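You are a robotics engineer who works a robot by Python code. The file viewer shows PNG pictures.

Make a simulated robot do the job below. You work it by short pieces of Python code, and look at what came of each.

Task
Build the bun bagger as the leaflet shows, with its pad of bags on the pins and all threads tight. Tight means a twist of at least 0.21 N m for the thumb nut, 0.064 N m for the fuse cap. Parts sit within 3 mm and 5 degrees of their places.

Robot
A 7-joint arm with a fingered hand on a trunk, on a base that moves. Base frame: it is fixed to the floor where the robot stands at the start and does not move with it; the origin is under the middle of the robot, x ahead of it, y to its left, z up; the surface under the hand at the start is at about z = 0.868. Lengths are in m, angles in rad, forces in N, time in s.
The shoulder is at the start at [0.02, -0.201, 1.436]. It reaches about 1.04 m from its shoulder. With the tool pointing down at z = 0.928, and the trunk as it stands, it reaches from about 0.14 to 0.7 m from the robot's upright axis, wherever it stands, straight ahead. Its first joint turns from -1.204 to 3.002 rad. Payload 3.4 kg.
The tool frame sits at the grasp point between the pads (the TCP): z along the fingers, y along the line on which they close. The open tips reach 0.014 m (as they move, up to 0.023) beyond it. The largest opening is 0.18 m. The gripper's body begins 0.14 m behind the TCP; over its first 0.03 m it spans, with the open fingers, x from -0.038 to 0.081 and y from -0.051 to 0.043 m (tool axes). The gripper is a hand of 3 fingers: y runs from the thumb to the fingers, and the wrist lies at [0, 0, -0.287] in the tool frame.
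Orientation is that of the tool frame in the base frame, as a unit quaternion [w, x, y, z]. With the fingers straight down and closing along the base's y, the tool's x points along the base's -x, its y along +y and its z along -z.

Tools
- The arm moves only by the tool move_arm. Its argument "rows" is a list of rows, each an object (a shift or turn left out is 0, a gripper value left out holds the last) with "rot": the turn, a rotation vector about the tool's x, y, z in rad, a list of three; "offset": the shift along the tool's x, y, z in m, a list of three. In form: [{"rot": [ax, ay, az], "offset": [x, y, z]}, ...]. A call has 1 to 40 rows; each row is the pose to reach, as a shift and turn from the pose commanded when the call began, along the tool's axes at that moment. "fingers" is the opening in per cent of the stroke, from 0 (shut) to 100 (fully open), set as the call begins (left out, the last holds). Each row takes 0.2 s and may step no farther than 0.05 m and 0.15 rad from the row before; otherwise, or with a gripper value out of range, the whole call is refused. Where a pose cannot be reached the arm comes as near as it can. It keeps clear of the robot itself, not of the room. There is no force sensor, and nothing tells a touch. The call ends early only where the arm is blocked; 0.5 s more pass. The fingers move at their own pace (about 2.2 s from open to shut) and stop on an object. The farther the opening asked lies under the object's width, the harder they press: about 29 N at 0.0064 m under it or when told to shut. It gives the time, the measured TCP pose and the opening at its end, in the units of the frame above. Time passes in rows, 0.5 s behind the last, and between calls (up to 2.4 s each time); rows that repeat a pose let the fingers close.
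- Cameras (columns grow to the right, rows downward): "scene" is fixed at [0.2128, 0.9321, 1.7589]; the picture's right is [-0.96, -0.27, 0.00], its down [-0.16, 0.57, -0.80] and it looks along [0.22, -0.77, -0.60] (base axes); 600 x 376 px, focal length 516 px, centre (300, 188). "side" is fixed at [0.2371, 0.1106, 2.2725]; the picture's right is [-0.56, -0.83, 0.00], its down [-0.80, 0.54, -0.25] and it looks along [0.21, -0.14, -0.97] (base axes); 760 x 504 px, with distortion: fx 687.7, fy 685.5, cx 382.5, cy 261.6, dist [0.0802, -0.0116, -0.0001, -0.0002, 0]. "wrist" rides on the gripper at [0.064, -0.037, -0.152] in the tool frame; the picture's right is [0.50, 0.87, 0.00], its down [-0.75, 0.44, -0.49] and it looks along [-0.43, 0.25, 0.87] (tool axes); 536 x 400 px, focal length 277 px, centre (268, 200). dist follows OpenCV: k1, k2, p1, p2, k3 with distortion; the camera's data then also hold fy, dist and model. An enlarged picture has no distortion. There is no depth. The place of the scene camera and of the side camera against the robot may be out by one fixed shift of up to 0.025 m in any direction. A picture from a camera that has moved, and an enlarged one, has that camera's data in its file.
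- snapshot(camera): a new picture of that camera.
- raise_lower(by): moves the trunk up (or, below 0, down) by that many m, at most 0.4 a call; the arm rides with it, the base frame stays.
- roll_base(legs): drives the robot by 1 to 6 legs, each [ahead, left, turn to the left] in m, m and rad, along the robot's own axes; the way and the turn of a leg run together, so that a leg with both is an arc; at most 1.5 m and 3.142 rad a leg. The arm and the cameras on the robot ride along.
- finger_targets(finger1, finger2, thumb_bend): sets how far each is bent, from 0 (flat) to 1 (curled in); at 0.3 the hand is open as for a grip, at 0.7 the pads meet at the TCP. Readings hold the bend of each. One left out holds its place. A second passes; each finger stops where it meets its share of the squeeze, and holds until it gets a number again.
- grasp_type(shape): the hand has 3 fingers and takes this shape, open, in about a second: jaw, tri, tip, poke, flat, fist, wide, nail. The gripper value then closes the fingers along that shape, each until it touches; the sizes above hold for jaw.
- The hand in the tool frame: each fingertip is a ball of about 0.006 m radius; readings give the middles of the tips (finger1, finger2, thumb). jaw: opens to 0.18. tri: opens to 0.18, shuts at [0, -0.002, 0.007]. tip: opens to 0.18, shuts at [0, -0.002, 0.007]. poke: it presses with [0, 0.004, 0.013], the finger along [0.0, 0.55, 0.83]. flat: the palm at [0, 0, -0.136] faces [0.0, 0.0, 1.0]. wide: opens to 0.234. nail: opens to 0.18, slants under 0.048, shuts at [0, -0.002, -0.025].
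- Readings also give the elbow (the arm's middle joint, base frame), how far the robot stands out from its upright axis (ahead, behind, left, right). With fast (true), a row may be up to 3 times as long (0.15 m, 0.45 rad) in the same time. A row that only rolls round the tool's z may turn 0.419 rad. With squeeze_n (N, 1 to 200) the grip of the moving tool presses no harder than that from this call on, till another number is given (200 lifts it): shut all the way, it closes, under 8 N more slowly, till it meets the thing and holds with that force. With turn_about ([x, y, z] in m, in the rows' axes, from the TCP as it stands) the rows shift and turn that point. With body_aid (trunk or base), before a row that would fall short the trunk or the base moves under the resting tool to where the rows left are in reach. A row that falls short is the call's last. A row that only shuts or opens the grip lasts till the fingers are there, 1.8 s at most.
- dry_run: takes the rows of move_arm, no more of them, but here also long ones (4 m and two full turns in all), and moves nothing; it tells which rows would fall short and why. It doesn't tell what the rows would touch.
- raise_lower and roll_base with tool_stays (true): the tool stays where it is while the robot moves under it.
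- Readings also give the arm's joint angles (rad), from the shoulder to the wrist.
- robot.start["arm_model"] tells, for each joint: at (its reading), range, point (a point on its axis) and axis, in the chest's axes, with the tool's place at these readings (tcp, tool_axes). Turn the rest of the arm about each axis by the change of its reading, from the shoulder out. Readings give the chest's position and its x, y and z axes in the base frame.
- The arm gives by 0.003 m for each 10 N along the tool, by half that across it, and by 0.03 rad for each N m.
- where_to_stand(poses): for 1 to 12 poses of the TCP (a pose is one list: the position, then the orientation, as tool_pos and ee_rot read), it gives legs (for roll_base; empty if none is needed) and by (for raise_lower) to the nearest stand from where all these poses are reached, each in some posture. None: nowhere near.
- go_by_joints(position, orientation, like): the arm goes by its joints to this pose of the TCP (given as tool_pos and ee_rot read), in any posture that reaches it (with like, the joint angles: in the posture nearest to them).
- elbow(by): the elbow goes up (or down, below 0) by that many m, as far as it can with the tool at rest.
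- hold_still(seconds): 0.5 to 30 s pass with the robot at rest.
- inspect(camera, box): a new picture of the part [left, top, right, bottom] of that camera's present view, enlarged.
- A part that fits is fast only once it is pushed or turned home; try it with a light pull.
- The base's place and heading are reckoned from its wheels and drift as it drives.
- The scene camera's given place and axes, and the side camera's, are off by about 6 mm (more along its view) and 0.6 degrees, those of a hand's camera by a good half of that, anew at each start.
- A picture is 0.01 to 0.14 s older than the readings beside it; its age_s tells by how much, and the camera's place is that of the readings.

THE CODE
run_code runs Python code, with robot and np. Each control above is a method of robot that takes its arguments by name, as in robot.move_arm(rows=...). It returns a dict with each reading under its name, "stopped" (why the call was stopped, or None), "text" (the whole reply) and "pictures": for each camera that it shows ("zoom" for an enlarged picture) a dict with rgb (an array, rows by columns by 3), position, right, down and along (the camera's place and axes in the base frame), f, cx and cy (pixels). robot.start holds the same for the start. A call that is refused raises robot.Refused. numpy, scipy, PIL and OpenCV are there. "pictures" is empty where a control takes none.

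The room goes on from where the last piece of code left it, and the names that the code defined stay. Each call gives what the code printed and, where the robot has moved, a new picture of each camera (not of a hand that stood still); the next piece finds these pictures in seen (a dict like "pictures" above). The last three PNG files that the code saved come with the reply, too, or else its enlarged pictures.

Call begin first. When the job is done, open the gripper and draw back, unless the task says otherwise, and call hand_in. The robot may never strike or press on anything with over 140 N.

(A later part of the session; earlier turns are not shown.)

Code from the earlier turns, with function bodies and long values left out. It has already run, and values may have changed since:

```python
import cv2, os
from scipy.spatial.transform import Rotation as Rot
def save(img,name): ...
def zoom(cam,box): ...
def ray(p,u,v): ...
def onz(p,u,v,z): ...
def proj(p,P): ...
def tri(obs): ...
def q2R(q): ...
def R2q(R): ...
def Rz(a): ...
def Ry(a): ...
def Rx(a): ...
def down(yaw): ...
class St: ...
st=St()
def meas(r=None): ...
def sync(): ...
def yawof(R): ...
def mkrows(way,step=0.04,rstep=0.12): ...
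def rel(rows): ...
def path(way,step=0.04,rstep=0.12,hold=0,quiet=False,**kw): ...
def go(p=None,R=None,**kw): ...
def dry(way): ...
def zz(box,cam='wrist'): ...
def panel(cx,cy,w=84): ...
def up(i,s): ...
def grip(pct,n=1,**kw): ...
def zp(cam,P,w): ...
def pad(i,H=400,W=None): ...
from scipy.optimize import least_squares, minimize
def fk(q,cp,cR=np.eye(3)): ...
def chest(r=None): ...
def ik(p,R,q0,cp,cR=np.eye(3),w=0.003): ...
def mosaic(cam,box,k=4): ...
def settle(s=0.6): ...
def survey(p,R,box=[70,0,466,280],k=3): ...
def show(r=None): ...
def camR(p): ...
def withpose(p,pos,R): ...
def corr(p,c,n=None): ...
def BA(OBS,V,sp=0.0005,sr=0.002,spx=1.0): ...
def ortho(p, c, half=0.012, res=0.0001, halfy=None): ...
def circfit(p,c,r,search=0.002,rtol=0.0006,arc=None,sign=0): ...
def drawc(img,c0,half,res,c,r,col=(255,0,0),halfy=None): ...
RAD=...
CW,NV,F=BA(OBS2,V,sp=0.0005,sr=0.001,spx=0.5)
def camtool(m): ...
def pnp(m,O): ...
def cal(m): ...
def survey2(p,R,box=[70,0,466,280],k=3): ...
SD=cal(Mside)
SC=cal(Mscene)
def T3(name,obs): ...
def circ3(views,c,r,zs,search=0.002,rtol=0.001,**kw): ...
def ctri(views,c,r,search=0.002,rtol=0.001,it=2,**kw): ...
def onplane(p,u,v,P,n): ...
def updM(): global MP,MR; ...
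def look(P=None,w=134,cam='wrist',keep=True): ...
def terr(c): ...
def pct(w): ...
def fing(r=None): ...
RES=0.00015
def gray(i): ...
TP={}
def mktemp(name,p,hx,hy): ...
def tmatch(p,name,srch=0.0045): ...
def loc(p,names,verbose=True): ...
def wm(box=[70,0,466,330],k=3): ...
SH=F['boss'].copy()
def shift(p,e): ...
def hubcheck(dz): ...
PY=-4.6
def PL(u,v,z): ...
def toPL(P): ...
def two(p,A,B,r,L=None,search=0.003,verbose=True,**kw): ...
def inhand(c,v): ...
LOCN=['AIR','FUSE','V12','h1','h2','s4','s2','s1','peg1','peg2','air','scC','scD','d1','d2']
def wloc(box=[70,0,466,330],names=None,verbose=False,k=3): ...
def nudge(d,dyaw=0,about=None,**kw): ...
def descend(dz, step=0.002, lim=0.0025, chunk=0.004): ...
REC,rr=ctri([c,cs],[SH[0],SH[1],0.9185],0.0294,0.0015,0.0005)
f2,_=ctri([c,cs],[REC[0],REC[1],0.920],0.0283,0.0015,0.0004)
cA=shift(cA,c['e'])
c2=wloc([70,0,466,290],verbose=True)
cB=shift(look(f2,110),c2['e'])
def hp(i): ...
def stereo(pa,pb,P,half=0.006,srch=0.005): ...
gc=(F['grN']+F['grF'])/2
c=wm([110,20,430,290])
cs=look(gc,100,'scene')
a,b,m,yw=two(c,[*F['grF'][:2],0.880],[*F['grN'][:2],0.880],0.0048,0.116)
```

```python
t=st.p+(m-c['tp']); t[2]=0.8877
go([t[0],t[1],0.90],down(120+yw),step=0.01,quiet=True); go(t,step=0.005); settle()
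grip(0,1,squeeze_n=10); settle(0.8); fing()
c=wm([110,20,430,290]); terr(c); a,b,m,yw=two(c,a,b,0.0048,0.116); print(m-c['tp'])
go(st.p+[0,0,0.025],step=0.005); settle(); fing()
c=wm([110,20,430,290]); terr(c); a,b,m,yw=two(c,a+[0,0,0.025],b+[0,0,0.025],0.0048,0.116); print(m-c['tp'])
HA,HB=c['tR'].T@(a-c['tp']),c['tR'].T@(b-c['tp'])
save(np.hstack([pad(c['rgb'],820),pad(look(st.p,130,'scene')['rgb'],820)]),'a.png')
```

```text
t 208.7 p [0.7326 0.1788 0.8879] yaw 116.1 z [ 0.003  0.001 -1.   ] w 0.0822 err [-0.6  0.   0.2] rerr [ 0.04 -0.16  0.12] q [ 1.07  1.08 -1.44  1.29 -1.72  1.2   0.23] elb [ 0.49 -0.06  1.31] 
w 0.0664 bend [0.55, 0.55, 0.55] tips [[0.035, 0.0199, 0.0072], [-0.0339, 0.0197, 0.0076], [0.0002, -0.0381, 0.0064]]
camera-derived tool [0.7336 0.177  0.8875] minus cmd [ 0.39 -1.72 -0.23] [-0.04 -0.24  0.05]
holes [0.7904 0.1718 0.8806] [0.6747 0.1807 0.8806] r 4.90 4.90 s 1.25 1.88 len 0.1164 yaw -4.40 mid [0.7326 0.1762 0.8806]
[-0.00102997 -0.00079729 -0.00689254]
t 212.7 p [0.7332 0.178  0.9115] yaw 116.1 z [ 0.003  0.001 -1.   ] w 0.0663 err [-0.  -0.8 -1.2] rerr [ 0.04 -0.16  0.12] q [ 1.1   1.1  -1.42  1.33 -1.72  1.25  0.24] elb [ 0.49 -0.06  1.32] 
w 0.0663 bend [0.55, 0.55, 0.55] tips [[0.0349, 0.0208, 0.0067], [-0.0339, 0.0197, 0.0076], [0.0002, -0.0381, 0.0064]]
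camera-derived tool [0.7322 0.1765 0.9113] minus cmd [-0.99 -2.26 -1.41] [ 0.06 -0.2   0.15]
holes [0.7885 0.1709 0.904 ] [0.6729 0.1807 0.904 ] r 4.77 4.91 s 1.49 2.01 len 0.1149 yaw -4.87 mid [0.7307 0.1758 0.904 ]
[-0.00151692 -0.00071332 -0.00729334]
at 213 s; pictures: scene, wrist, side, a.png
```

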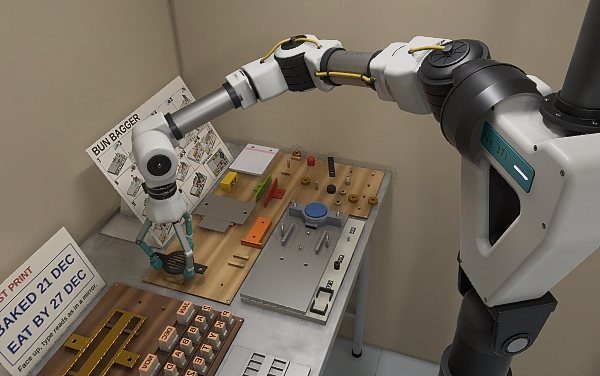

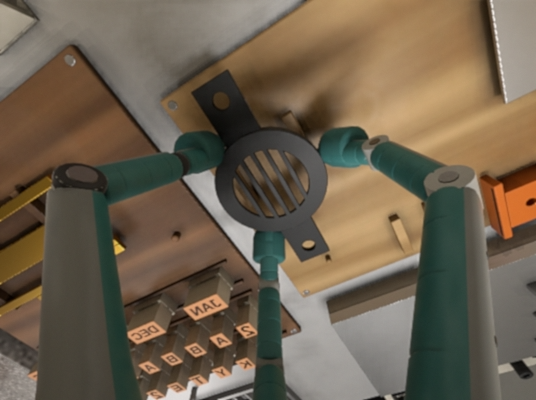

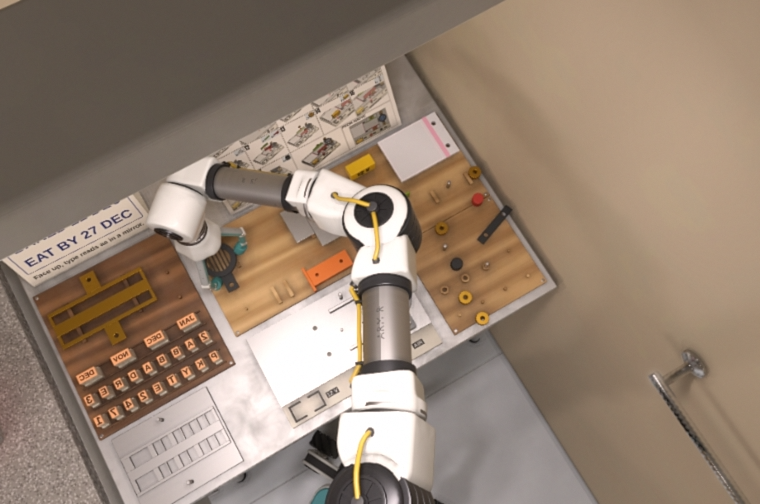

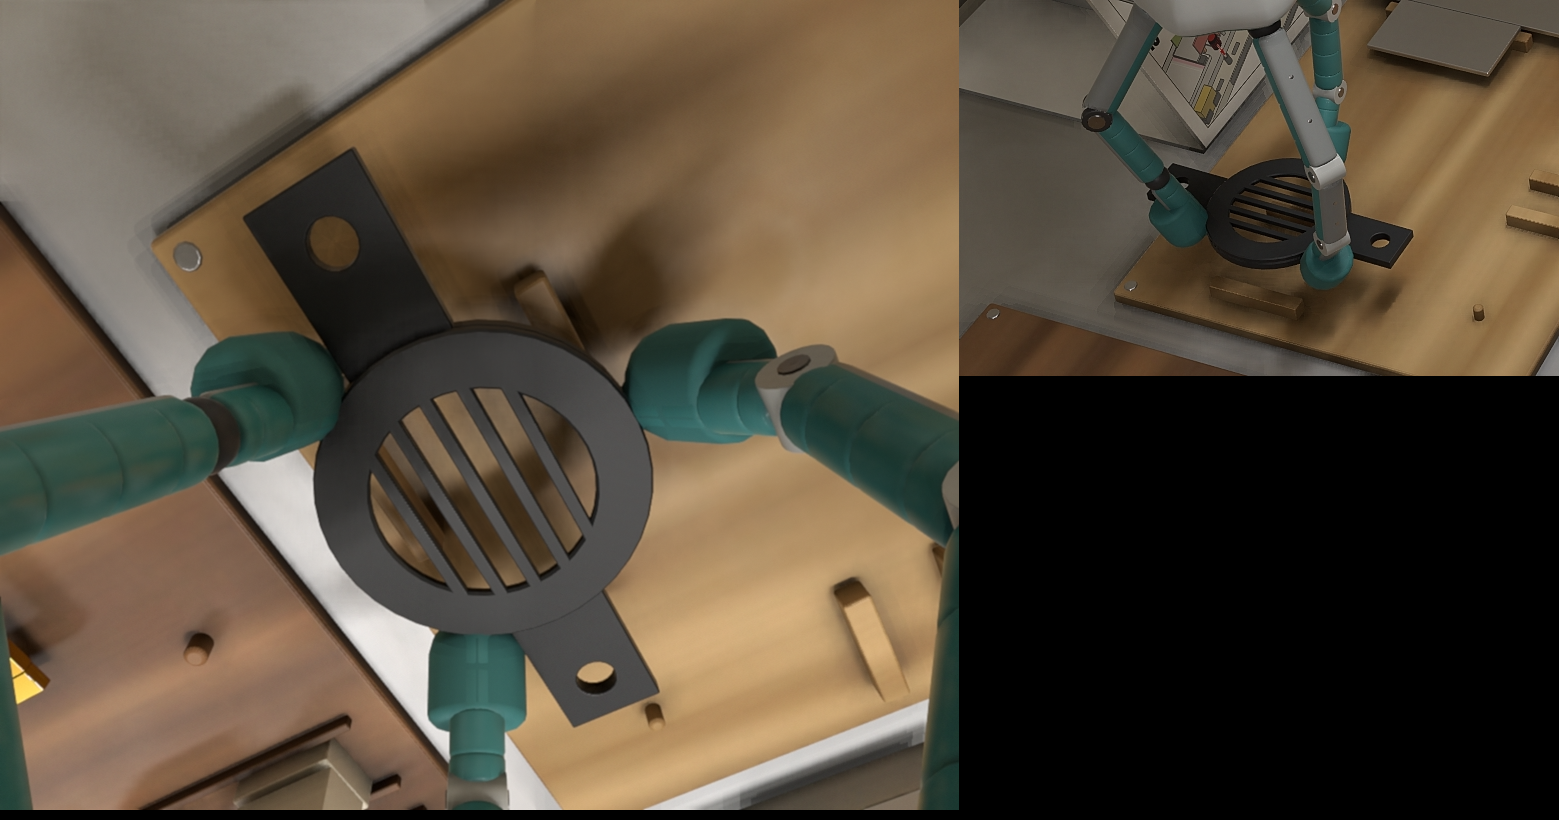

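```python
def locobs(p,names,verbose=False,search=0.003):
    ob={}; H,W=p['rgb'].shape[:2]
    for n in names:
        uv=proj(p,F[n])[0]
        if not(14<uv[0]<W-14 and 14<uv[1]<H-14): continue
        if n in TP: c_,s=tmatch(p,n); ok=s>0.9; w=2
        else:
            c_,r_,s=circfit(p,F[n],RAD[n],search,0.0003); ok=s>1.2 and abs(r_-RAD[n])<0.000299; w=1
        if verbose: print('  ',n,np.round((c_-F[n])[:2]*1000,2),'s %.2f'%s,'' if ok else 'bad')
        if ok: ob[n]=(proj(p,c_)[0],w)
    return ob
def repose(p,x):
    o=np.array(p['position']); dR=Rot.from_rotvec(x[3:]).as_matrix(); q=withpose(p,o+x[:3],dR@camR(p))
    if 'tp' in p: q['tp']=o+x[:3]+dR@(p['tp']-o); q['tR']=dR@p['tR']
    return q
def wloc(box=[70,0,466,330],names=None,verbose=False,k=3):
    c=wm(box,k); ob=locobs(c,names or LOCN,verbose)
    x=np.zeros(6); ks=list(ob)
    for it in range(3):
        if not ks: print('NO LOC'); break
        X=np.array([F[n] for n in ks]); uv=np.array([ob[n][0] for n in ks]); w=np.array([ob[n][1] for n in ks])[:,None]
        s=least_squares(lambda x:np.r_[((proj(repose(c,x),X)-uv)*w/0.6).ravel(),x[:3]/0.001,x[3:]/0.001],x,x_scale=0.001,loss='cauchy',f_scale=2.0); x=s.x
        rs=np.linalg.norm(proj(repose(c,x),X)-uv,axis=1)
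        if rs.max()<2.5: break
        ks=[n for n,r_ in zip(ks,rs) if r_<max(2.5,rs.max()*0.7)]
    cw=repose(c,x); cw['x']=x; cw['e']=-x[:3]
    print('loc',np.round(x[:3]*1000,2),np.round(np.degrees(x[3:]),2),ks,'| true tool - cmd',np.round((cw['tp']-st.p)*1000,2),np.round(np.degrees(Rot.from_matrix(cw['tR']@st.R.T).as_rotvec()),2))
    return cw
RAD.update(s4=0.0032,s3=0.0032,s1=0.0032,s2=0.0032); LOCN=LOCN+['s3']
go([st.p[0],st.p[1],0.98],step=0.02,quiet=True)
Rp=down(120+PY+0.4); off=Rp@((HA+HB)/2)
go([SH[0]-off[0]-0.0006,SH[1]-off[1]+0.0003,0.98],Rp,step=0.03,quiet=True)
go([st.p[0],st.p[1],0.9485],step=0.008); settle(1)
c=wloc(verbose=True); cs=look(SH+[0,0,0.04],100,'scene')
a,b,m,yw=two(c,inhand(c,HA),inhand(c,HB),0.0048,0.116,search=0.0015); print('need',np.round((SH-m)*1000,2),PY-yw)
ctri([c,cs],b,0.0048,0.0015,0.0004); g1,_=ctri([c,cs],m+[0,0,0.0035],0.0355,0.0015,0.0004)
o=[ortho(p,m,0.075,0.0002,0.04) for p in (c,cs)]
for i in o:
    for q in (a,b): drawc(i,m,0.075,0.0002,q,0.0048,halfy=0.04)
    for q in (F['s3'],F['s4']): drawc(i,m,0.075,0.0002,q,0.004,(0,255,0),halfy=0.04)
save(np.hstack(o),'a.png'); save(cs['rgb'],'b.png')
```

```text
t 220.4 p [ 0.467  -0.071   0.9481] yaw 115.7 z [-0.001  0.003 -1.   ] w 0.0664 err [-0.8 -0.6 -0.4] rerr [ 0.16  0.04 -0.07] q [ 0.96  1.99 -1.7   2.01 -1.65  0.84  0.06] elb [ 0.25 -0.22  1.48] 
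   AIR [-1.23 -0.32] s 0.46 bad
   FUSE [-1.24 -0.11] s 0.97 
   V12 [-1.19  0.03] s 1.00 
   h1 [-3.61 -2.39] s 0.58 bad
   h2 [-1.23  0.13] s 2.91 
   s4 [-1.64 -1.11] s 0.75 bad
   s2 [-1.28 -0.26] s 1.64 
   s1 [ 1.26 -0.32] s 0.84 bad
   peg1 [-1.26  0.11] s 1.93 
   peg2 [-1.25 -0.03] s 2.07 
   air [-2.16 -1.3 ] s 1.19 bad
   scD [-1.27 -0.38] s 1.49 
   d2 [-1.13 -0.4 ] s 2.68 
   s3 [-1.44 -0.  ] s 2.08 
loc [ 1.27  0.27 -0.24] [0.   0.01 0.03] ['FUSE', 'V12', 'h2', 's2', 'peg1', 'peg2', 'scD', 'd2', 's3'] | true tool - cmd [ 1.15 -0.39  0.03] [ 0.08  0.13 -0.13]
holes [ 0.5251 -0.076   0.9407] [ 0.4095 -0.0663  0.9414] r 4.58 4.96 s 1.48 1.93 len 0.1159 yaw -4.78 mid [ 0.4673 -0.0712  0.9411]
need [ -0.46  -0.27 -49.16] 0.1767757470049096
[ 0.41   -0.0666  0.9422] r [4.95, 4.82] [[0.4, 0.3], [-0.2, 0.1]]
[ 0.4678 -0.072   0.9453] r [35.56, 35.49] [[0.6, 0.4], [-0.4, 0.1]]
at 221 s; pictures: scene, wrist, side, a.png, b.png
```

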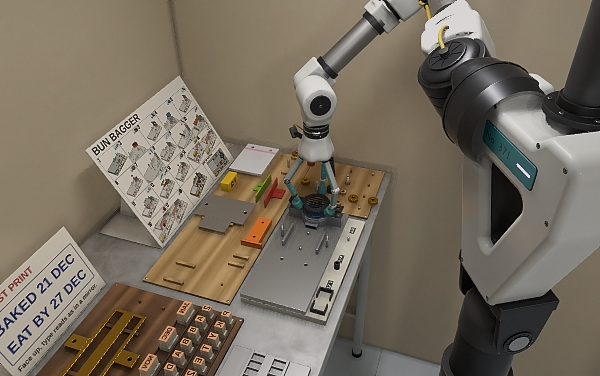

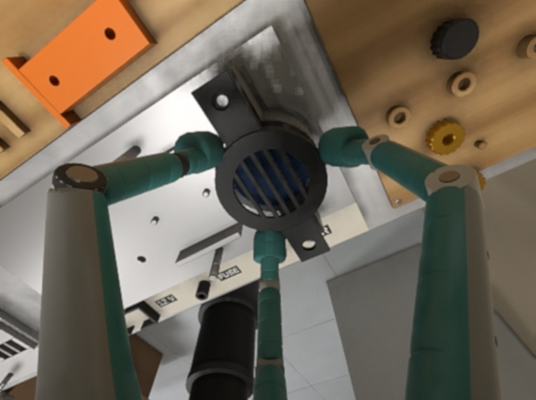

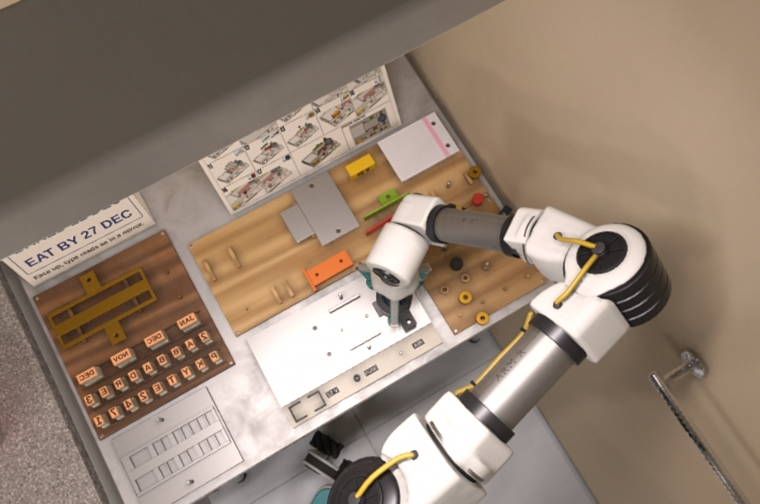

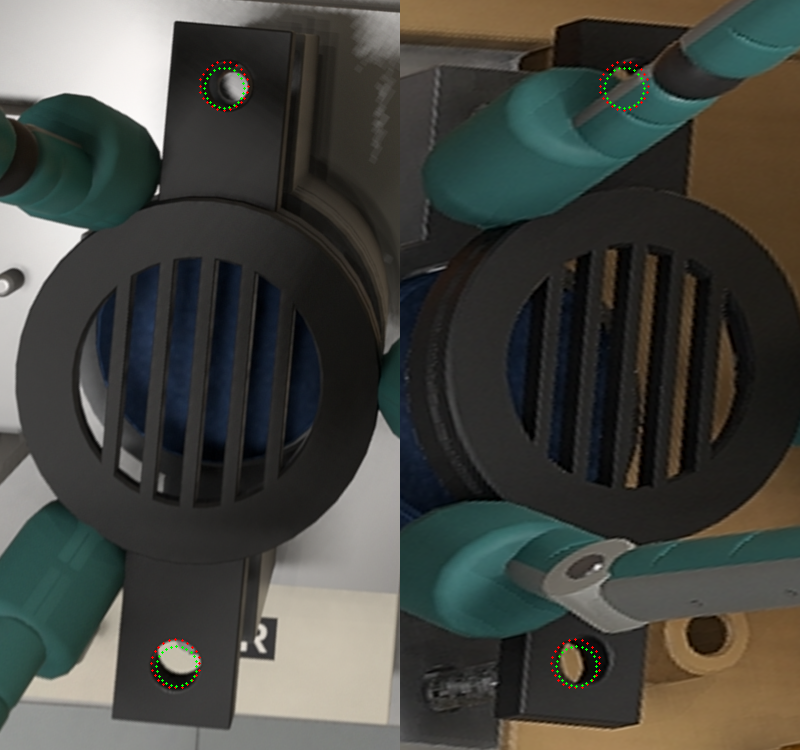

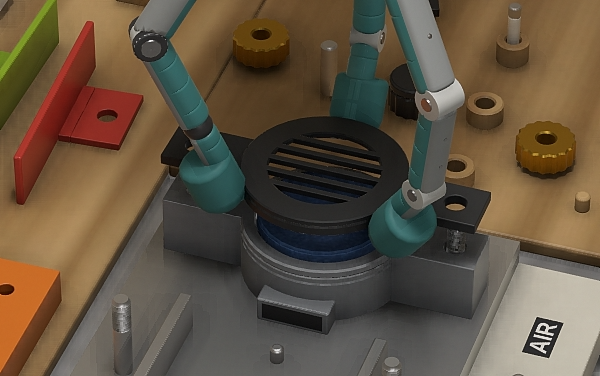

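```python
nudge([-0.0007,0.0004,-0.001],0.5,quiet=True); settle()
c=wloc(); g,r_,s_=circfit(c,inhand(c,(HA+HB)/2)+[0,0,0.0042],0.0355,0.0015,0.0004); need=SH-g; need[2]=0; print(g,r_,need*1000)
nudge(need*0.5,quiet=True)
ok=descend(0.010,chunk=0.0035,step=0.0012)
c=wloc(); g,r_,s_=circfit(c,inhand(c,(HA+HB)/2)+[0,0,0.0042],0.0355,0.0015,0.0004); print(g,r_)
save(np.hstack([pad(c['rgb'],800),pad(look(SH+[0,0,0.04],100,'scene')['rgb'],800)]),'a.png')
```

```text
loc [0.89 0.02 0.2 ] [ 0.03  0.05 -0.01] ['FUSE', 'V12', 'h2', 's2', 'peg1', 'peg2', 'd2', 's3'] | true tool - cmd [ 1.23 -0.36 -0.1 ] [ 0.1   0.15 -0.1 ]
[ 0.46743757 -0.07158701  0.94431774] 0.035549555453768866 [-0.5533758  0.1460964  0.       ]
  z cmd 0.9440 held up -0.9 mm, xy err [ 0.2 -1.4] rot [ 0.05  0.13 -0.09] w 0.0664
  z cmd 0.9405 held up 0.4 mm, xy err [-0.2 -0.3] rot [ 0.11  0.09 -0.1 ] w 0.0664
  z cmd 0.9375 held up 0.5 mm, xy err [ 1.1 -0.2] rot [ 0.1   0.07 -0.16] w 0.0664
loc [ 0.22  0.02 -0.25] [0.02 0.07 0.04] ['FUSE', 'V12', 'h2', 's4', 's2', 'peg1', 'peg2', 'scD', 'd2', 's3'] | true tool - cmd [ 1.07 -0.19  0.35] [ 0.12  0.14 -0.11]
[ 0.4670096  -0.07133907  0.93476487] 0.03554212689082302
at 226 s; pictures: scene, wrist, side, a.png
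```

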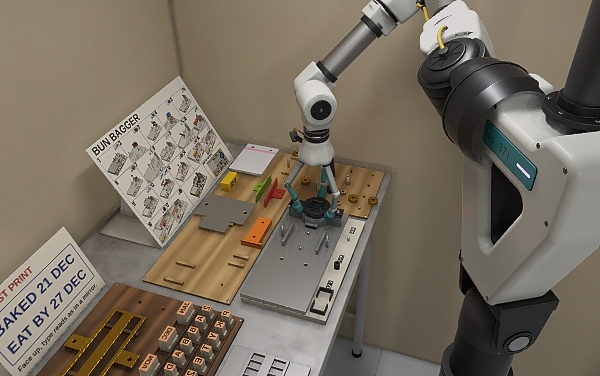

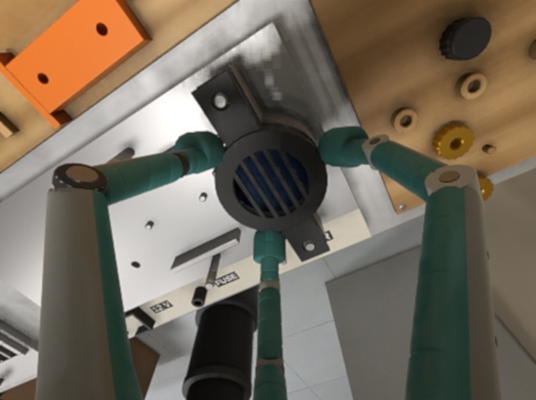

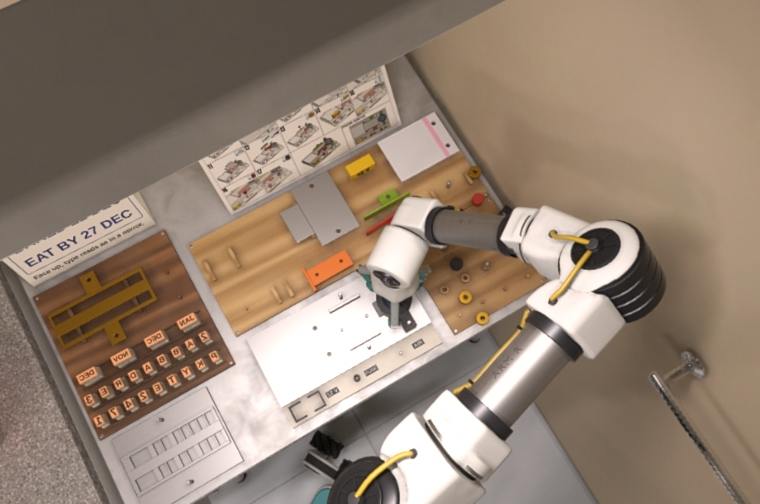

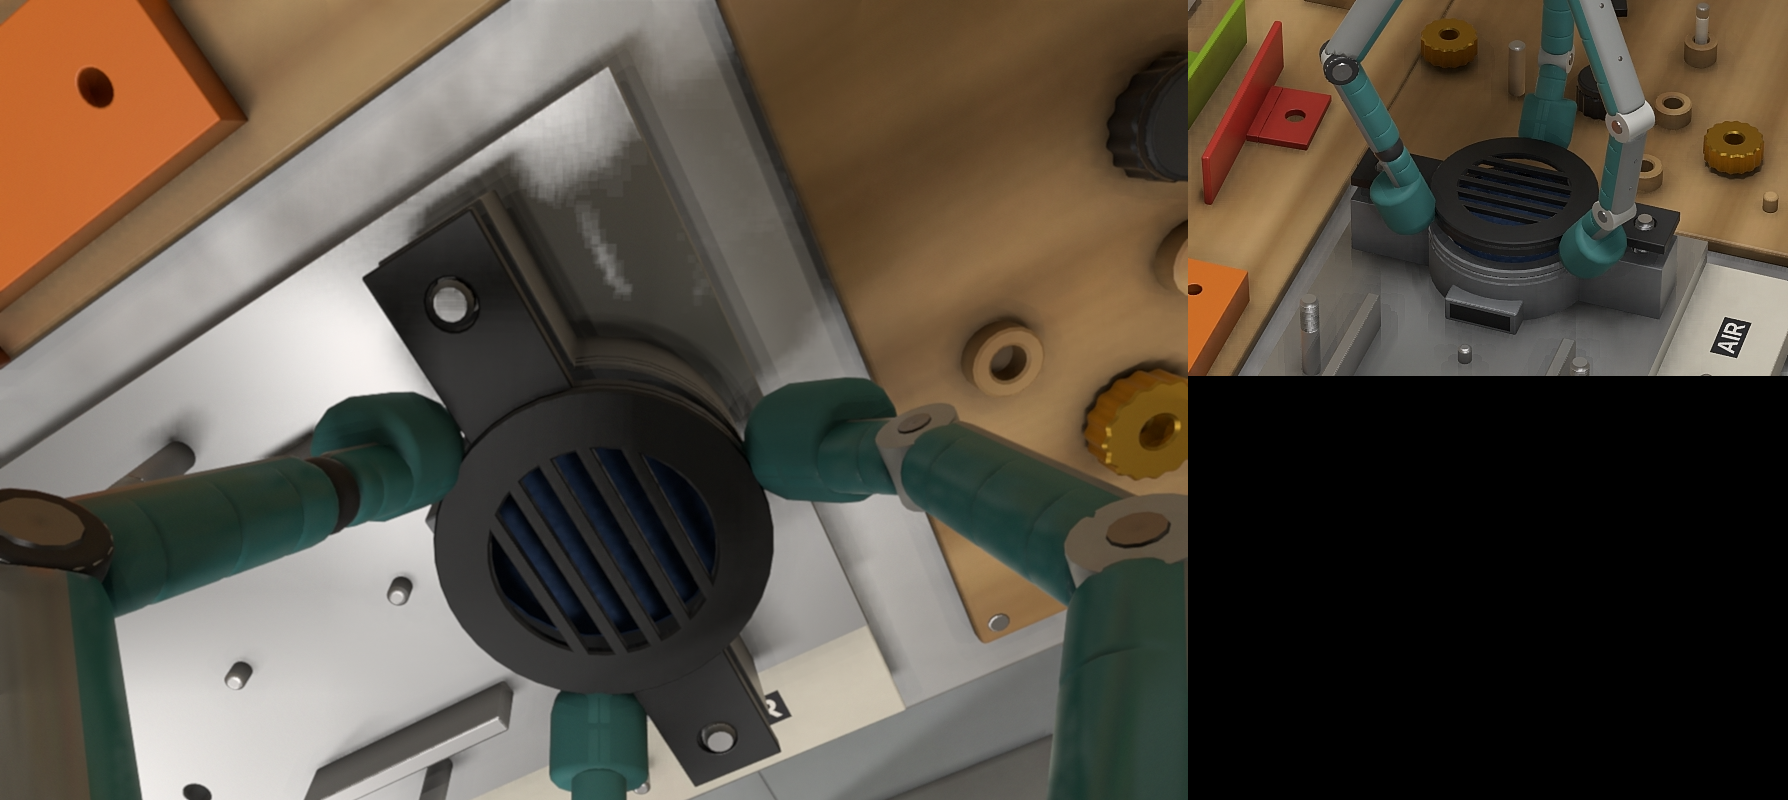

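```python
nudge([0.0003,0.0002,0],quiet=True)
descend(0.012,chunk=0.002,step=0.001,lim=0.0019)
c=wloc(); g,r_,s_=circfit(c,inhand(c,(HA+HB)/2)+[0,0,0.0042],0.0355,0.0015,0.0004); print(g,r_)
nudge([0,0,0.0015],quiet=True); grip(pct(0.080),3); nudge([0,0,0.035],step=0.01); settle()
c=wloc(); cs=look(SH+[0,0,0.03],100,'scene')
g1,_=ctri([c,cs],[SH[0],SH[1],0.9262],0.0355,0.0015,0.0004); ctri([c,cs],[SH[0],SH[1],0.9262],0.0242,0.0015,0.0004)
save(np.hstack([pad(c['rgb'],800),pad(cs['rgb'],800)]),'a.png')
```

```text
z cmd 0.9355 held up 0.9 mm, xy err [1. 0.] rot [ 0.05  0.04 -0.12] w 0.0656
  z cmd 0.9335 held up -1.1 mm, xy err [ 0.  -0.6] rot [ 0.01  0.06 -0.15] w 0.0655
  z cmd 0.9315 held up 0.7 mm, xy err [ 0.  -0.6] rot [ 0.15  0.15 -0.12] w 0.0655
  z cmd 0.9295 held up 0.0 mm, xy err [ 1.6 -1.7] rot [ 0.1   0.08 -0.23] w 0.0655
  z cmd 0.9275 held up 0.4 mm, xy err [ 1.3 -0.9] rot [ 0.13 -0.01 -0.1 ] w 0.0644
  z cmd 0.9255 held up 2.2 mm, xy err [ 0.5 -2.8] rot [ 0.03  0.   -0.1 ] w 0.0619
loc [ 1.06  1.23 -0.54] [ 0.05  0.04 -0.02] ['FUSE', 'V12', 'h2', 's4', 's2', 'peg1', 'peg2', 'air', 'scD', 'd2', 's3'] | true tool - cmd [ 1.5  -1.46  1.72] [ 0.08  0.04 -0.13]
[ 0.46588555 -0.07294668  0.92413051] 0.035410171783994575
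t 234.7 p [ 0.4665 -0.0698  0.9617] yaw 116.1 z [-0.002  0.004 -1.   ] w 0.0799 err [-0.7 -0.  -0.3] rerr [ 0.22  0.13 -0.15] q [ 0.99  2.01 -1.7   2.03 -1.65  0.88  0.04] elb [ 0.24 -0.22  1.48] 
loc [0.89 0.77 0.59] [ 0.02  0.05 -0.03] ['FUSE', 'V12', 'h2', 's4', 's2', 'peg1', 'peg2', 'scD', 'd2', 's3'] | true tool - cmd [ 0.44 -0.14 -0.01] [ 0.11  0.15 -0.12]
[ 0.4675 -0.0712  0.9262] r [35.62, 35.98] [[0.2, 0.2], [-0.1, 0.0]]
[ 0.4674 -0.0709  0.9265] r [24.15, 23.93] [[0.2, 0.1], [-0.1, 0.0]]
at 235 s; pictures: scene, wrist, side, a.png
```

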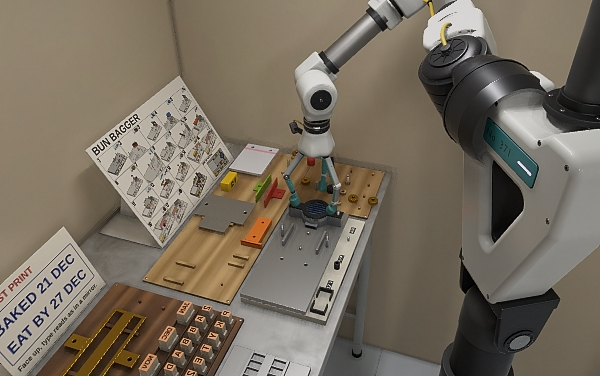

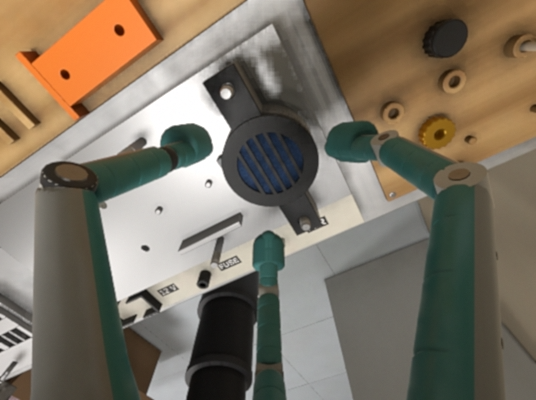

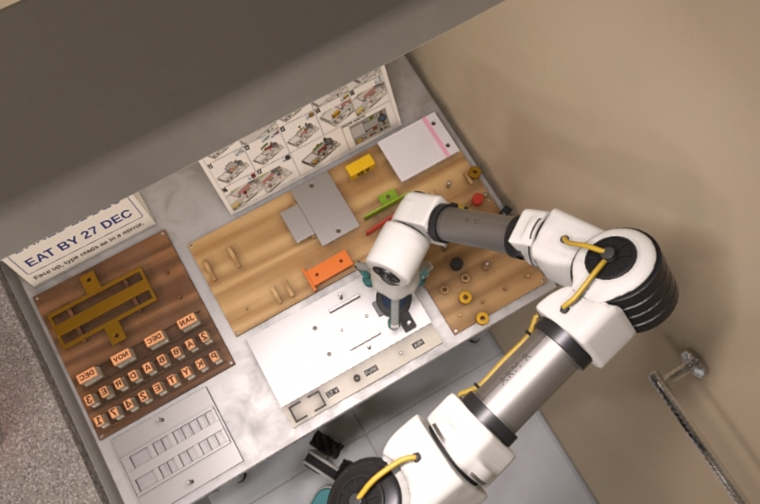

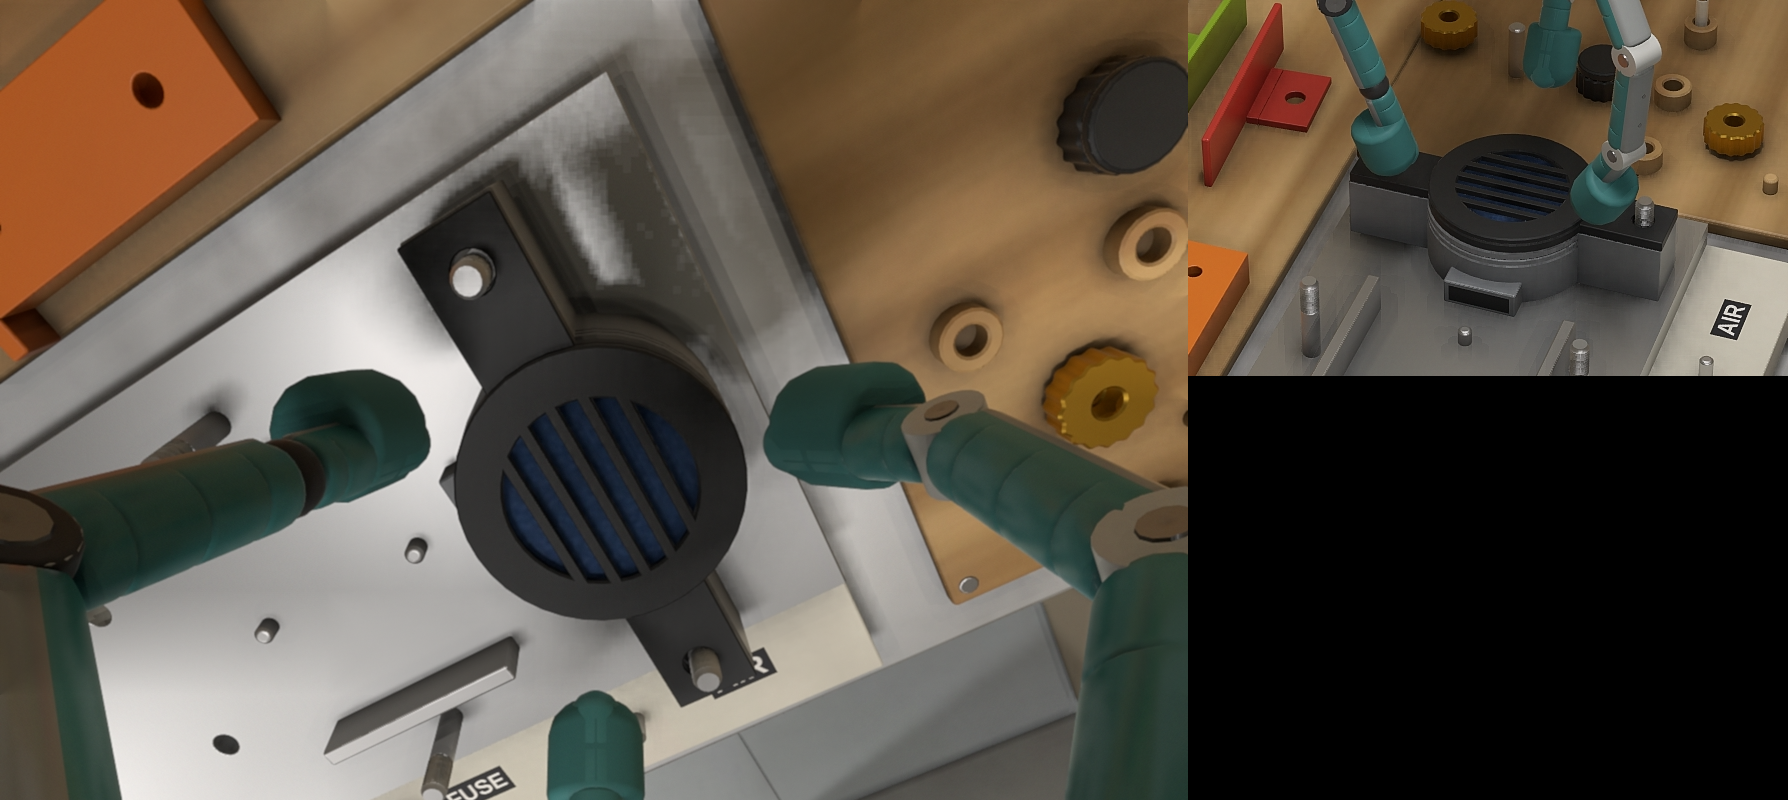

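```python
V3=[]
def survey3(p,R,box=[70,0,466,300],k=3,**kw):
    r=go(p,R,quiet=True,**kw)
    if r['stopped']: raise Exception('stopped')
    settle(0.6); show()
    m=wm(box,k); V3.append(m); return m
go([0.47,-0.10,1.0],down(150),quiet=True)
survey3([0.42,-0.20,0.99],down(150),fingers=100)
survey3([0.44,-0.20,0.99],down(250))
survey3([0.57,-0.22,0.99],down(240))
save(V3[0]['rgb'],'a.png');save(V3[1]['rgb'],'b.png');save(V3[2]['rgb'],'c.png')
```

```text
t 238.6 p [ 0.418  -0.2     0.9915] yaw 149.7 z [-0.001 -0.002 -1.   ] w 0.18 err [-2.   0.   1.5] rerr [-0.11  0.03 -0.27] q [ 1.04  2.27 -1.83  1.88 -1.41  0.84 -1.07] elb [ 0.15 -0.22  1.51] 
t 242.7 p [ 0.4387 -0.2002  0.9897] yaw 249.9 z [ 0.003  0.002 -1.   ] w 0.18 err [-1.3 -0.2 -0.3] rerr [ 0.13 -0.19 -0.11] q [ 1.16  2.25 -1.83  1.84 -1.46  0.94 -2.8 ] elb [ 0.14 -0.22  1.48] 
t 244.6 p [ 0.5698 -0.2208  0.9896] yaw 240.0 z [-0.001  0.002 -1.   ] w 0.18 err [-0.2 -0.8 -0.4] rerr [0.1  0.06 0.  ] q [ 1.18  1.96 -1.73  1.49 -1.36  1.07 -2.68] elb [ 0.25 -0.23  1.45]
at 245 s; pictures: scene, wrist, side, a.png, b.png, c.png
```

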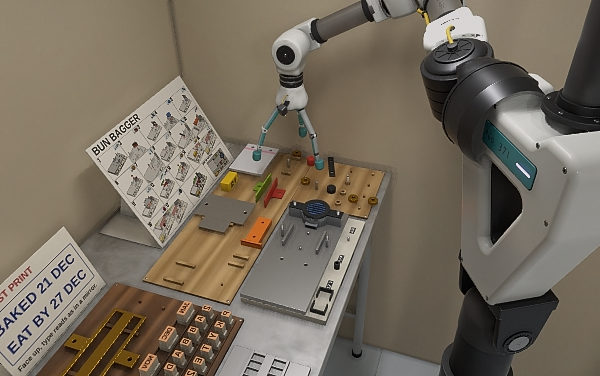

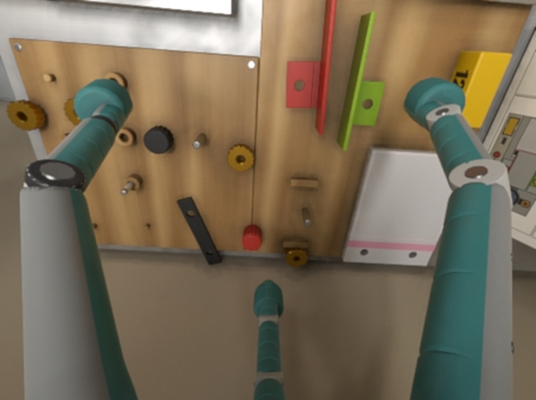

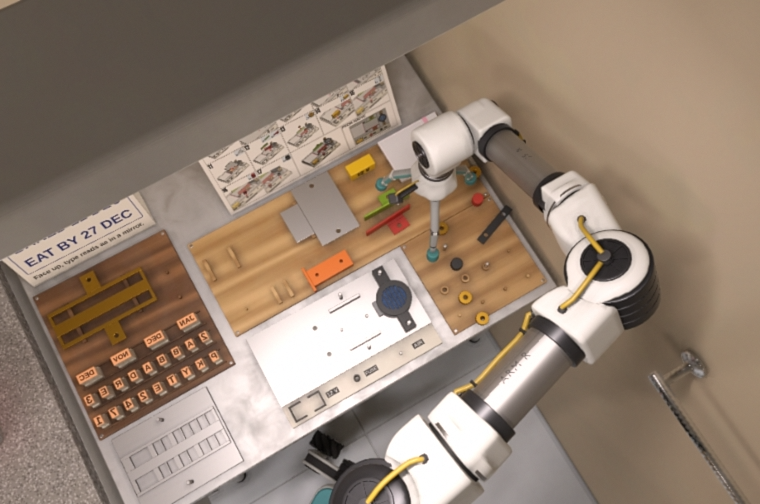

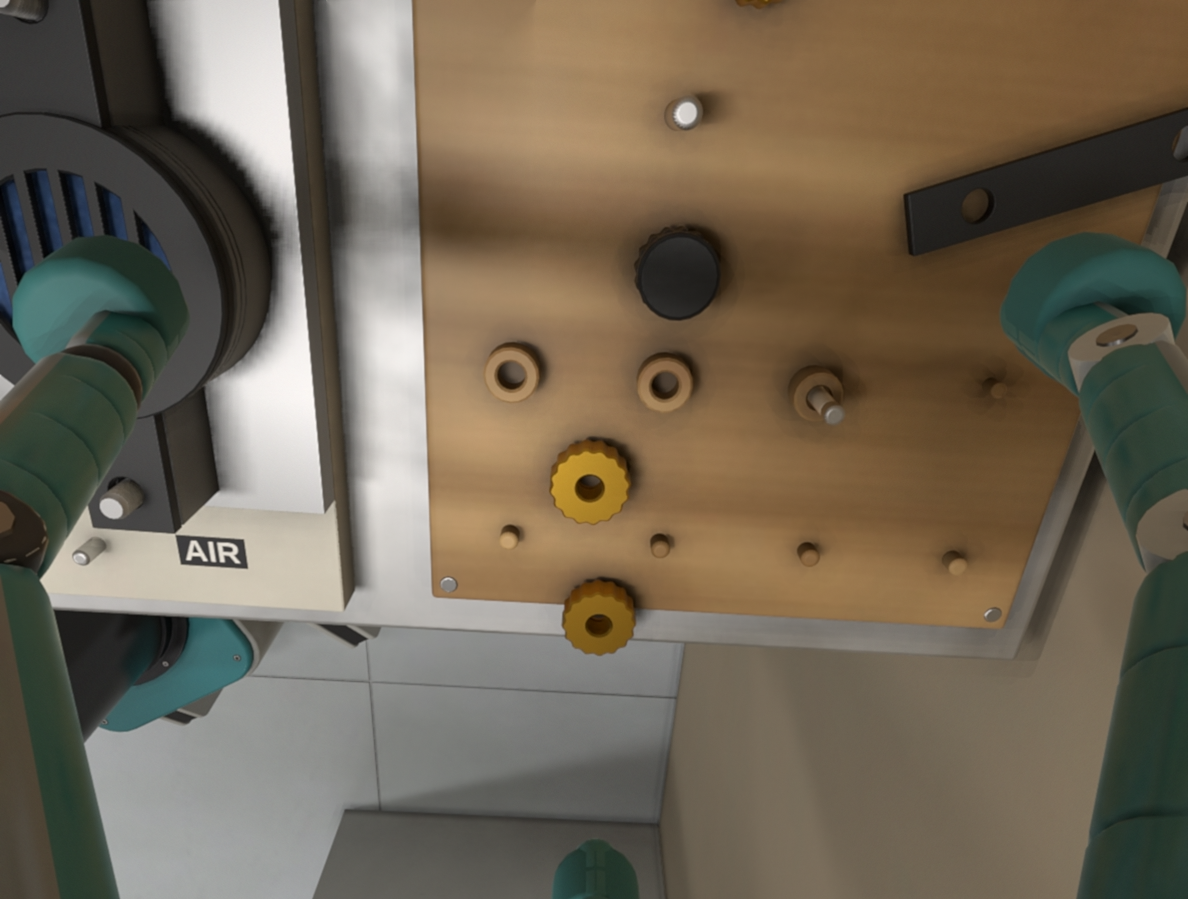

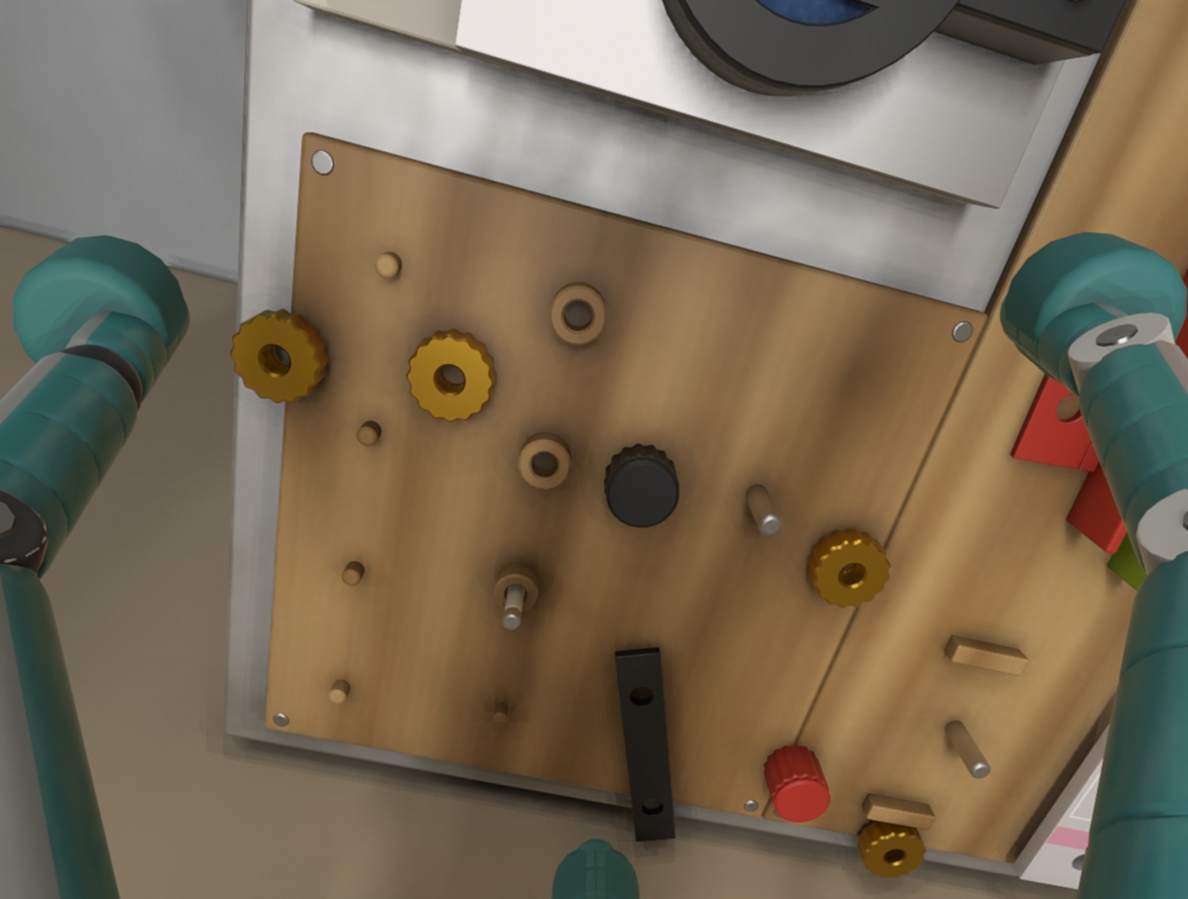

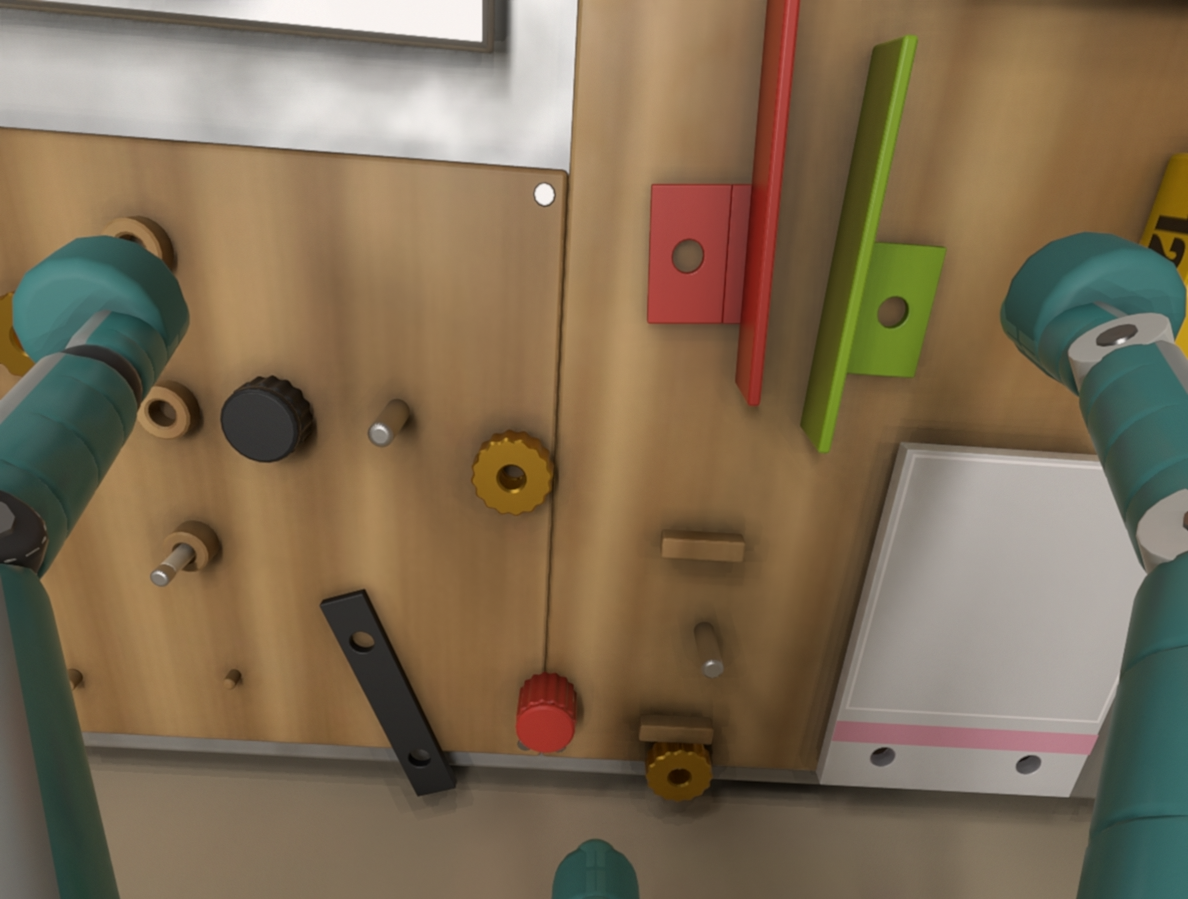

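```python
def reloc(c,names):
    ob=locobs(c,names); ks=list(ob)
    if not ks: return c
    X=np.array([F[n] for n in ks]); uv=np.array([ob[n][0] for n in ks]); w=np.array([ob[n][1] for n in ks])[:,None]
    s=least_squares(lambda x:np.r_[((proj(repose(c,x),X)-uv)*w/0.6).ravel(),x[:3]/0.001,x[3:]/0.001],np.zeros(6),x_scale=0.001,loss='cauchy',f_scale=2.0)
    print(ks,np.round(s.x[:3]*1000,2)); return repose(c,s.x)
W3=[reloc(c,['AIR','scC','scD','s4','air']) for c in V3]
T3('nutC',[(W3[0],589,487),(W3[1],449,378),(SD,1220,829),(SC,766,336)])
T3('nutD',[(W3[0],599,624),(W3[1],274,358),(SD,1287,913),(SC,865,347)])
T3('nutB',[(W3[1],851,573),(W3[2],511,477),(SD,1125,551),(SC,527,248)])
T3('nutA',[(W3[1],894,855),(W3[2],679,776),(SD,1257,326)])
T3('pin2',[(W3[0],685,114),(W3[1],769,523),(W3[2],380,433),(SD,1139,622),(SC,584,258)])
T3('pin1',[(W3[1],979,768),(W3[2],712,667),(SD,1154,369)])
T3('fuseT',[(W3[0],833,413),(W3[1],511,620),(W3[2],160,577),(SD,1307,694),(SC,740,226)])
T3('knob',[(W3[0],677,277),(W3[1],641,492),(W3[2],259,426),(SD,1185,694),(SC,657,287)])
T3('cap',[(W3[1],801,800),(W3[2],546,729),(SD,1270,432),(SC,555,141)])
T3('barL',[(W3[0],977,205),(W3[1],641,695),(W3[2],361,640),(SD,1302,578),(SC,660,208)])
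T3('barR',[(W3[1],652,806),(W3[2],419,756),(SD,1372,495),(SC,654,151)])
T3('scF',[(W3[0],992,614),(W3[1],280,719),(SD,1527,761),(SC,911,213)])
T3('padN',[(W3[2],882,756),(SD,1149,220)]); T3('padF',[(W3[2],1028,764),(SD,1091,132)])
T3('redH',[(W3[2],687,256),(SD,955,540),(SC,398,316)]); T3('grnH',[(W3[2],892,311),(SD,910,427),(SC,297,281)])
T3('tabC',[(W3[0],1017,657),(W3[1],228,735),(SD,1582,790)])
for p,uv in [(W3[0],(685,650)),(W3[0],(662,820)),(W3[1],(5,220)),(W3[1],(230,278)),(SD,(1313,965)),(SD,(1595,1395))]: print('floor',np.round(onz(p,*uv,0.0),3))
for p,uv in [(SD,(1075,5)),(SD,(1330,405)),(W3[2],(100,746)),(W3[2],(780,783))]: print('tab edge',np.round(onz(p,*uv,0.861),3))
save(np.hstack([zp('wrist',F['nutA'],90)['rgb'],zp('wrist',F['barR'],90)['rgb'],pad(zp('scene',F['nutA'],100)['rgb'])]),'a.png')
```

```text
['AIR', 'scD', 's4', 'air'] [-0.77  1.27  0.9 ]
['scC', 'scD'] [-1.17  1.13 -0.26]
['scC'] [-0.87  0.72  0.  ]
nutC [ 0.3936 -0.1975  0.8809] [[0.0, 1.2], [0.1, 1.6], [-0.7, 0.0], [-0.2, 0.5]]
nutD [ 0.3396 -0.2005  0.8814] [[-1.0, 1.5], [0.3, 2.2], [0.0, -0.4], [-0.5, 1.0]]
nutB [ 0.5414 -0.2428  0.8814] [[1.1, 2.4], [-1.2, 0.7], [-1.1, 0.2], [0.4, 1.2]]
nutA [ 0.6052 -0.3751  0.8787] [[-0.9, 0.6], [0.2, -0.3], [-0.6, -0.1]]
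pin2 [ 0.5029 -0.2231  0.8954] [[0.5, -1.1], [1.5, 2.0], [-1.6, 0.8], [-0.7, 0.8], [0.2, 0.9]]
pin1 [ 0.6124 -0.311   0.8929] [[-0.5, 0.6], [-0.5, -0.5], [-0.5, -0.4]]
fuseT [ 0.4239 -0.2717  0.8982] [[0.4, 1.4], [0.3, 0.9], [-1.2, 0.4], [-0.3, -0.5], [-0.6, 1.1]]
knob [ 0.4609 -0.2242  0.8825] [[0.5, 0.5], [0.6, 1.1], [-1.1, -1.3], [0.1, -0.4], [-0.1, 0.5]]
cap [ 0.5506 -0.342   0.8898] [[0.8, 2.2], [-1.5, 0.1], [-0.7, -0.7], [0.2, 1.5]]
barL [ 0.4793 -0.3133  0.8725] [[-0.0, 0.9], [0.1, 1.4], [-1.1, 2.0], [-1.1, 0.1], [-0.6, 1.5]]
barR [ 0.4957 -0.371   0.8725] [[-0.0, 2.2], [-1.2, 2.4], [-1.5, -0.1], [-0.1, 2.4]]
scF [ 0.3353 -0.3532  0.8678] [[0.0, 1.2], [-0.2, 1.1], [-0.4, -0.6], [-0.2, 1.1]]
padN [ 0.6863 -0.362   0.8819] [[-0.4, 0.0], [-0.2, -0.2]]
padF [ 0.7459 -0.3654  0.8829] [[-0.6, 0.2], [-0.4, -0.2]]
redH [ 0.5982 -0.1748  0.872 ] [[0.4, 0.7], [-0.6, 0.1], [0.5, 0.0]]
grnH [ 0.6635 -0.1907  0.8727] [[0.5, 0.2], [-0.5, -0.3], [0.8, 0.2]]
tabC [ 0.3087 -0.3731  0.8569] [[-3.1, 0.3], [-2.1, -2.2], [1.5, -4.3]]
floor [-0.237 -0.349  0.   ]
floor [-0.612 -0.326  0.   ]
floor [-0.28  -0.337  0.   ]
floor [-0.005 -0.36   0.   ]
floor [ 0.348 -0.389  0.   ]
floor [-0.054 -0.371  0.   ]
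tab edge [ 0.822 -0.41   0.861]
tab edge [ 0.551 -0.387  0.861]
tab edge [ 0.355 -0.373  0.861]
tab edge [ 0.653 -0.395  0.861]
at 245 s; pictures: a.png
```

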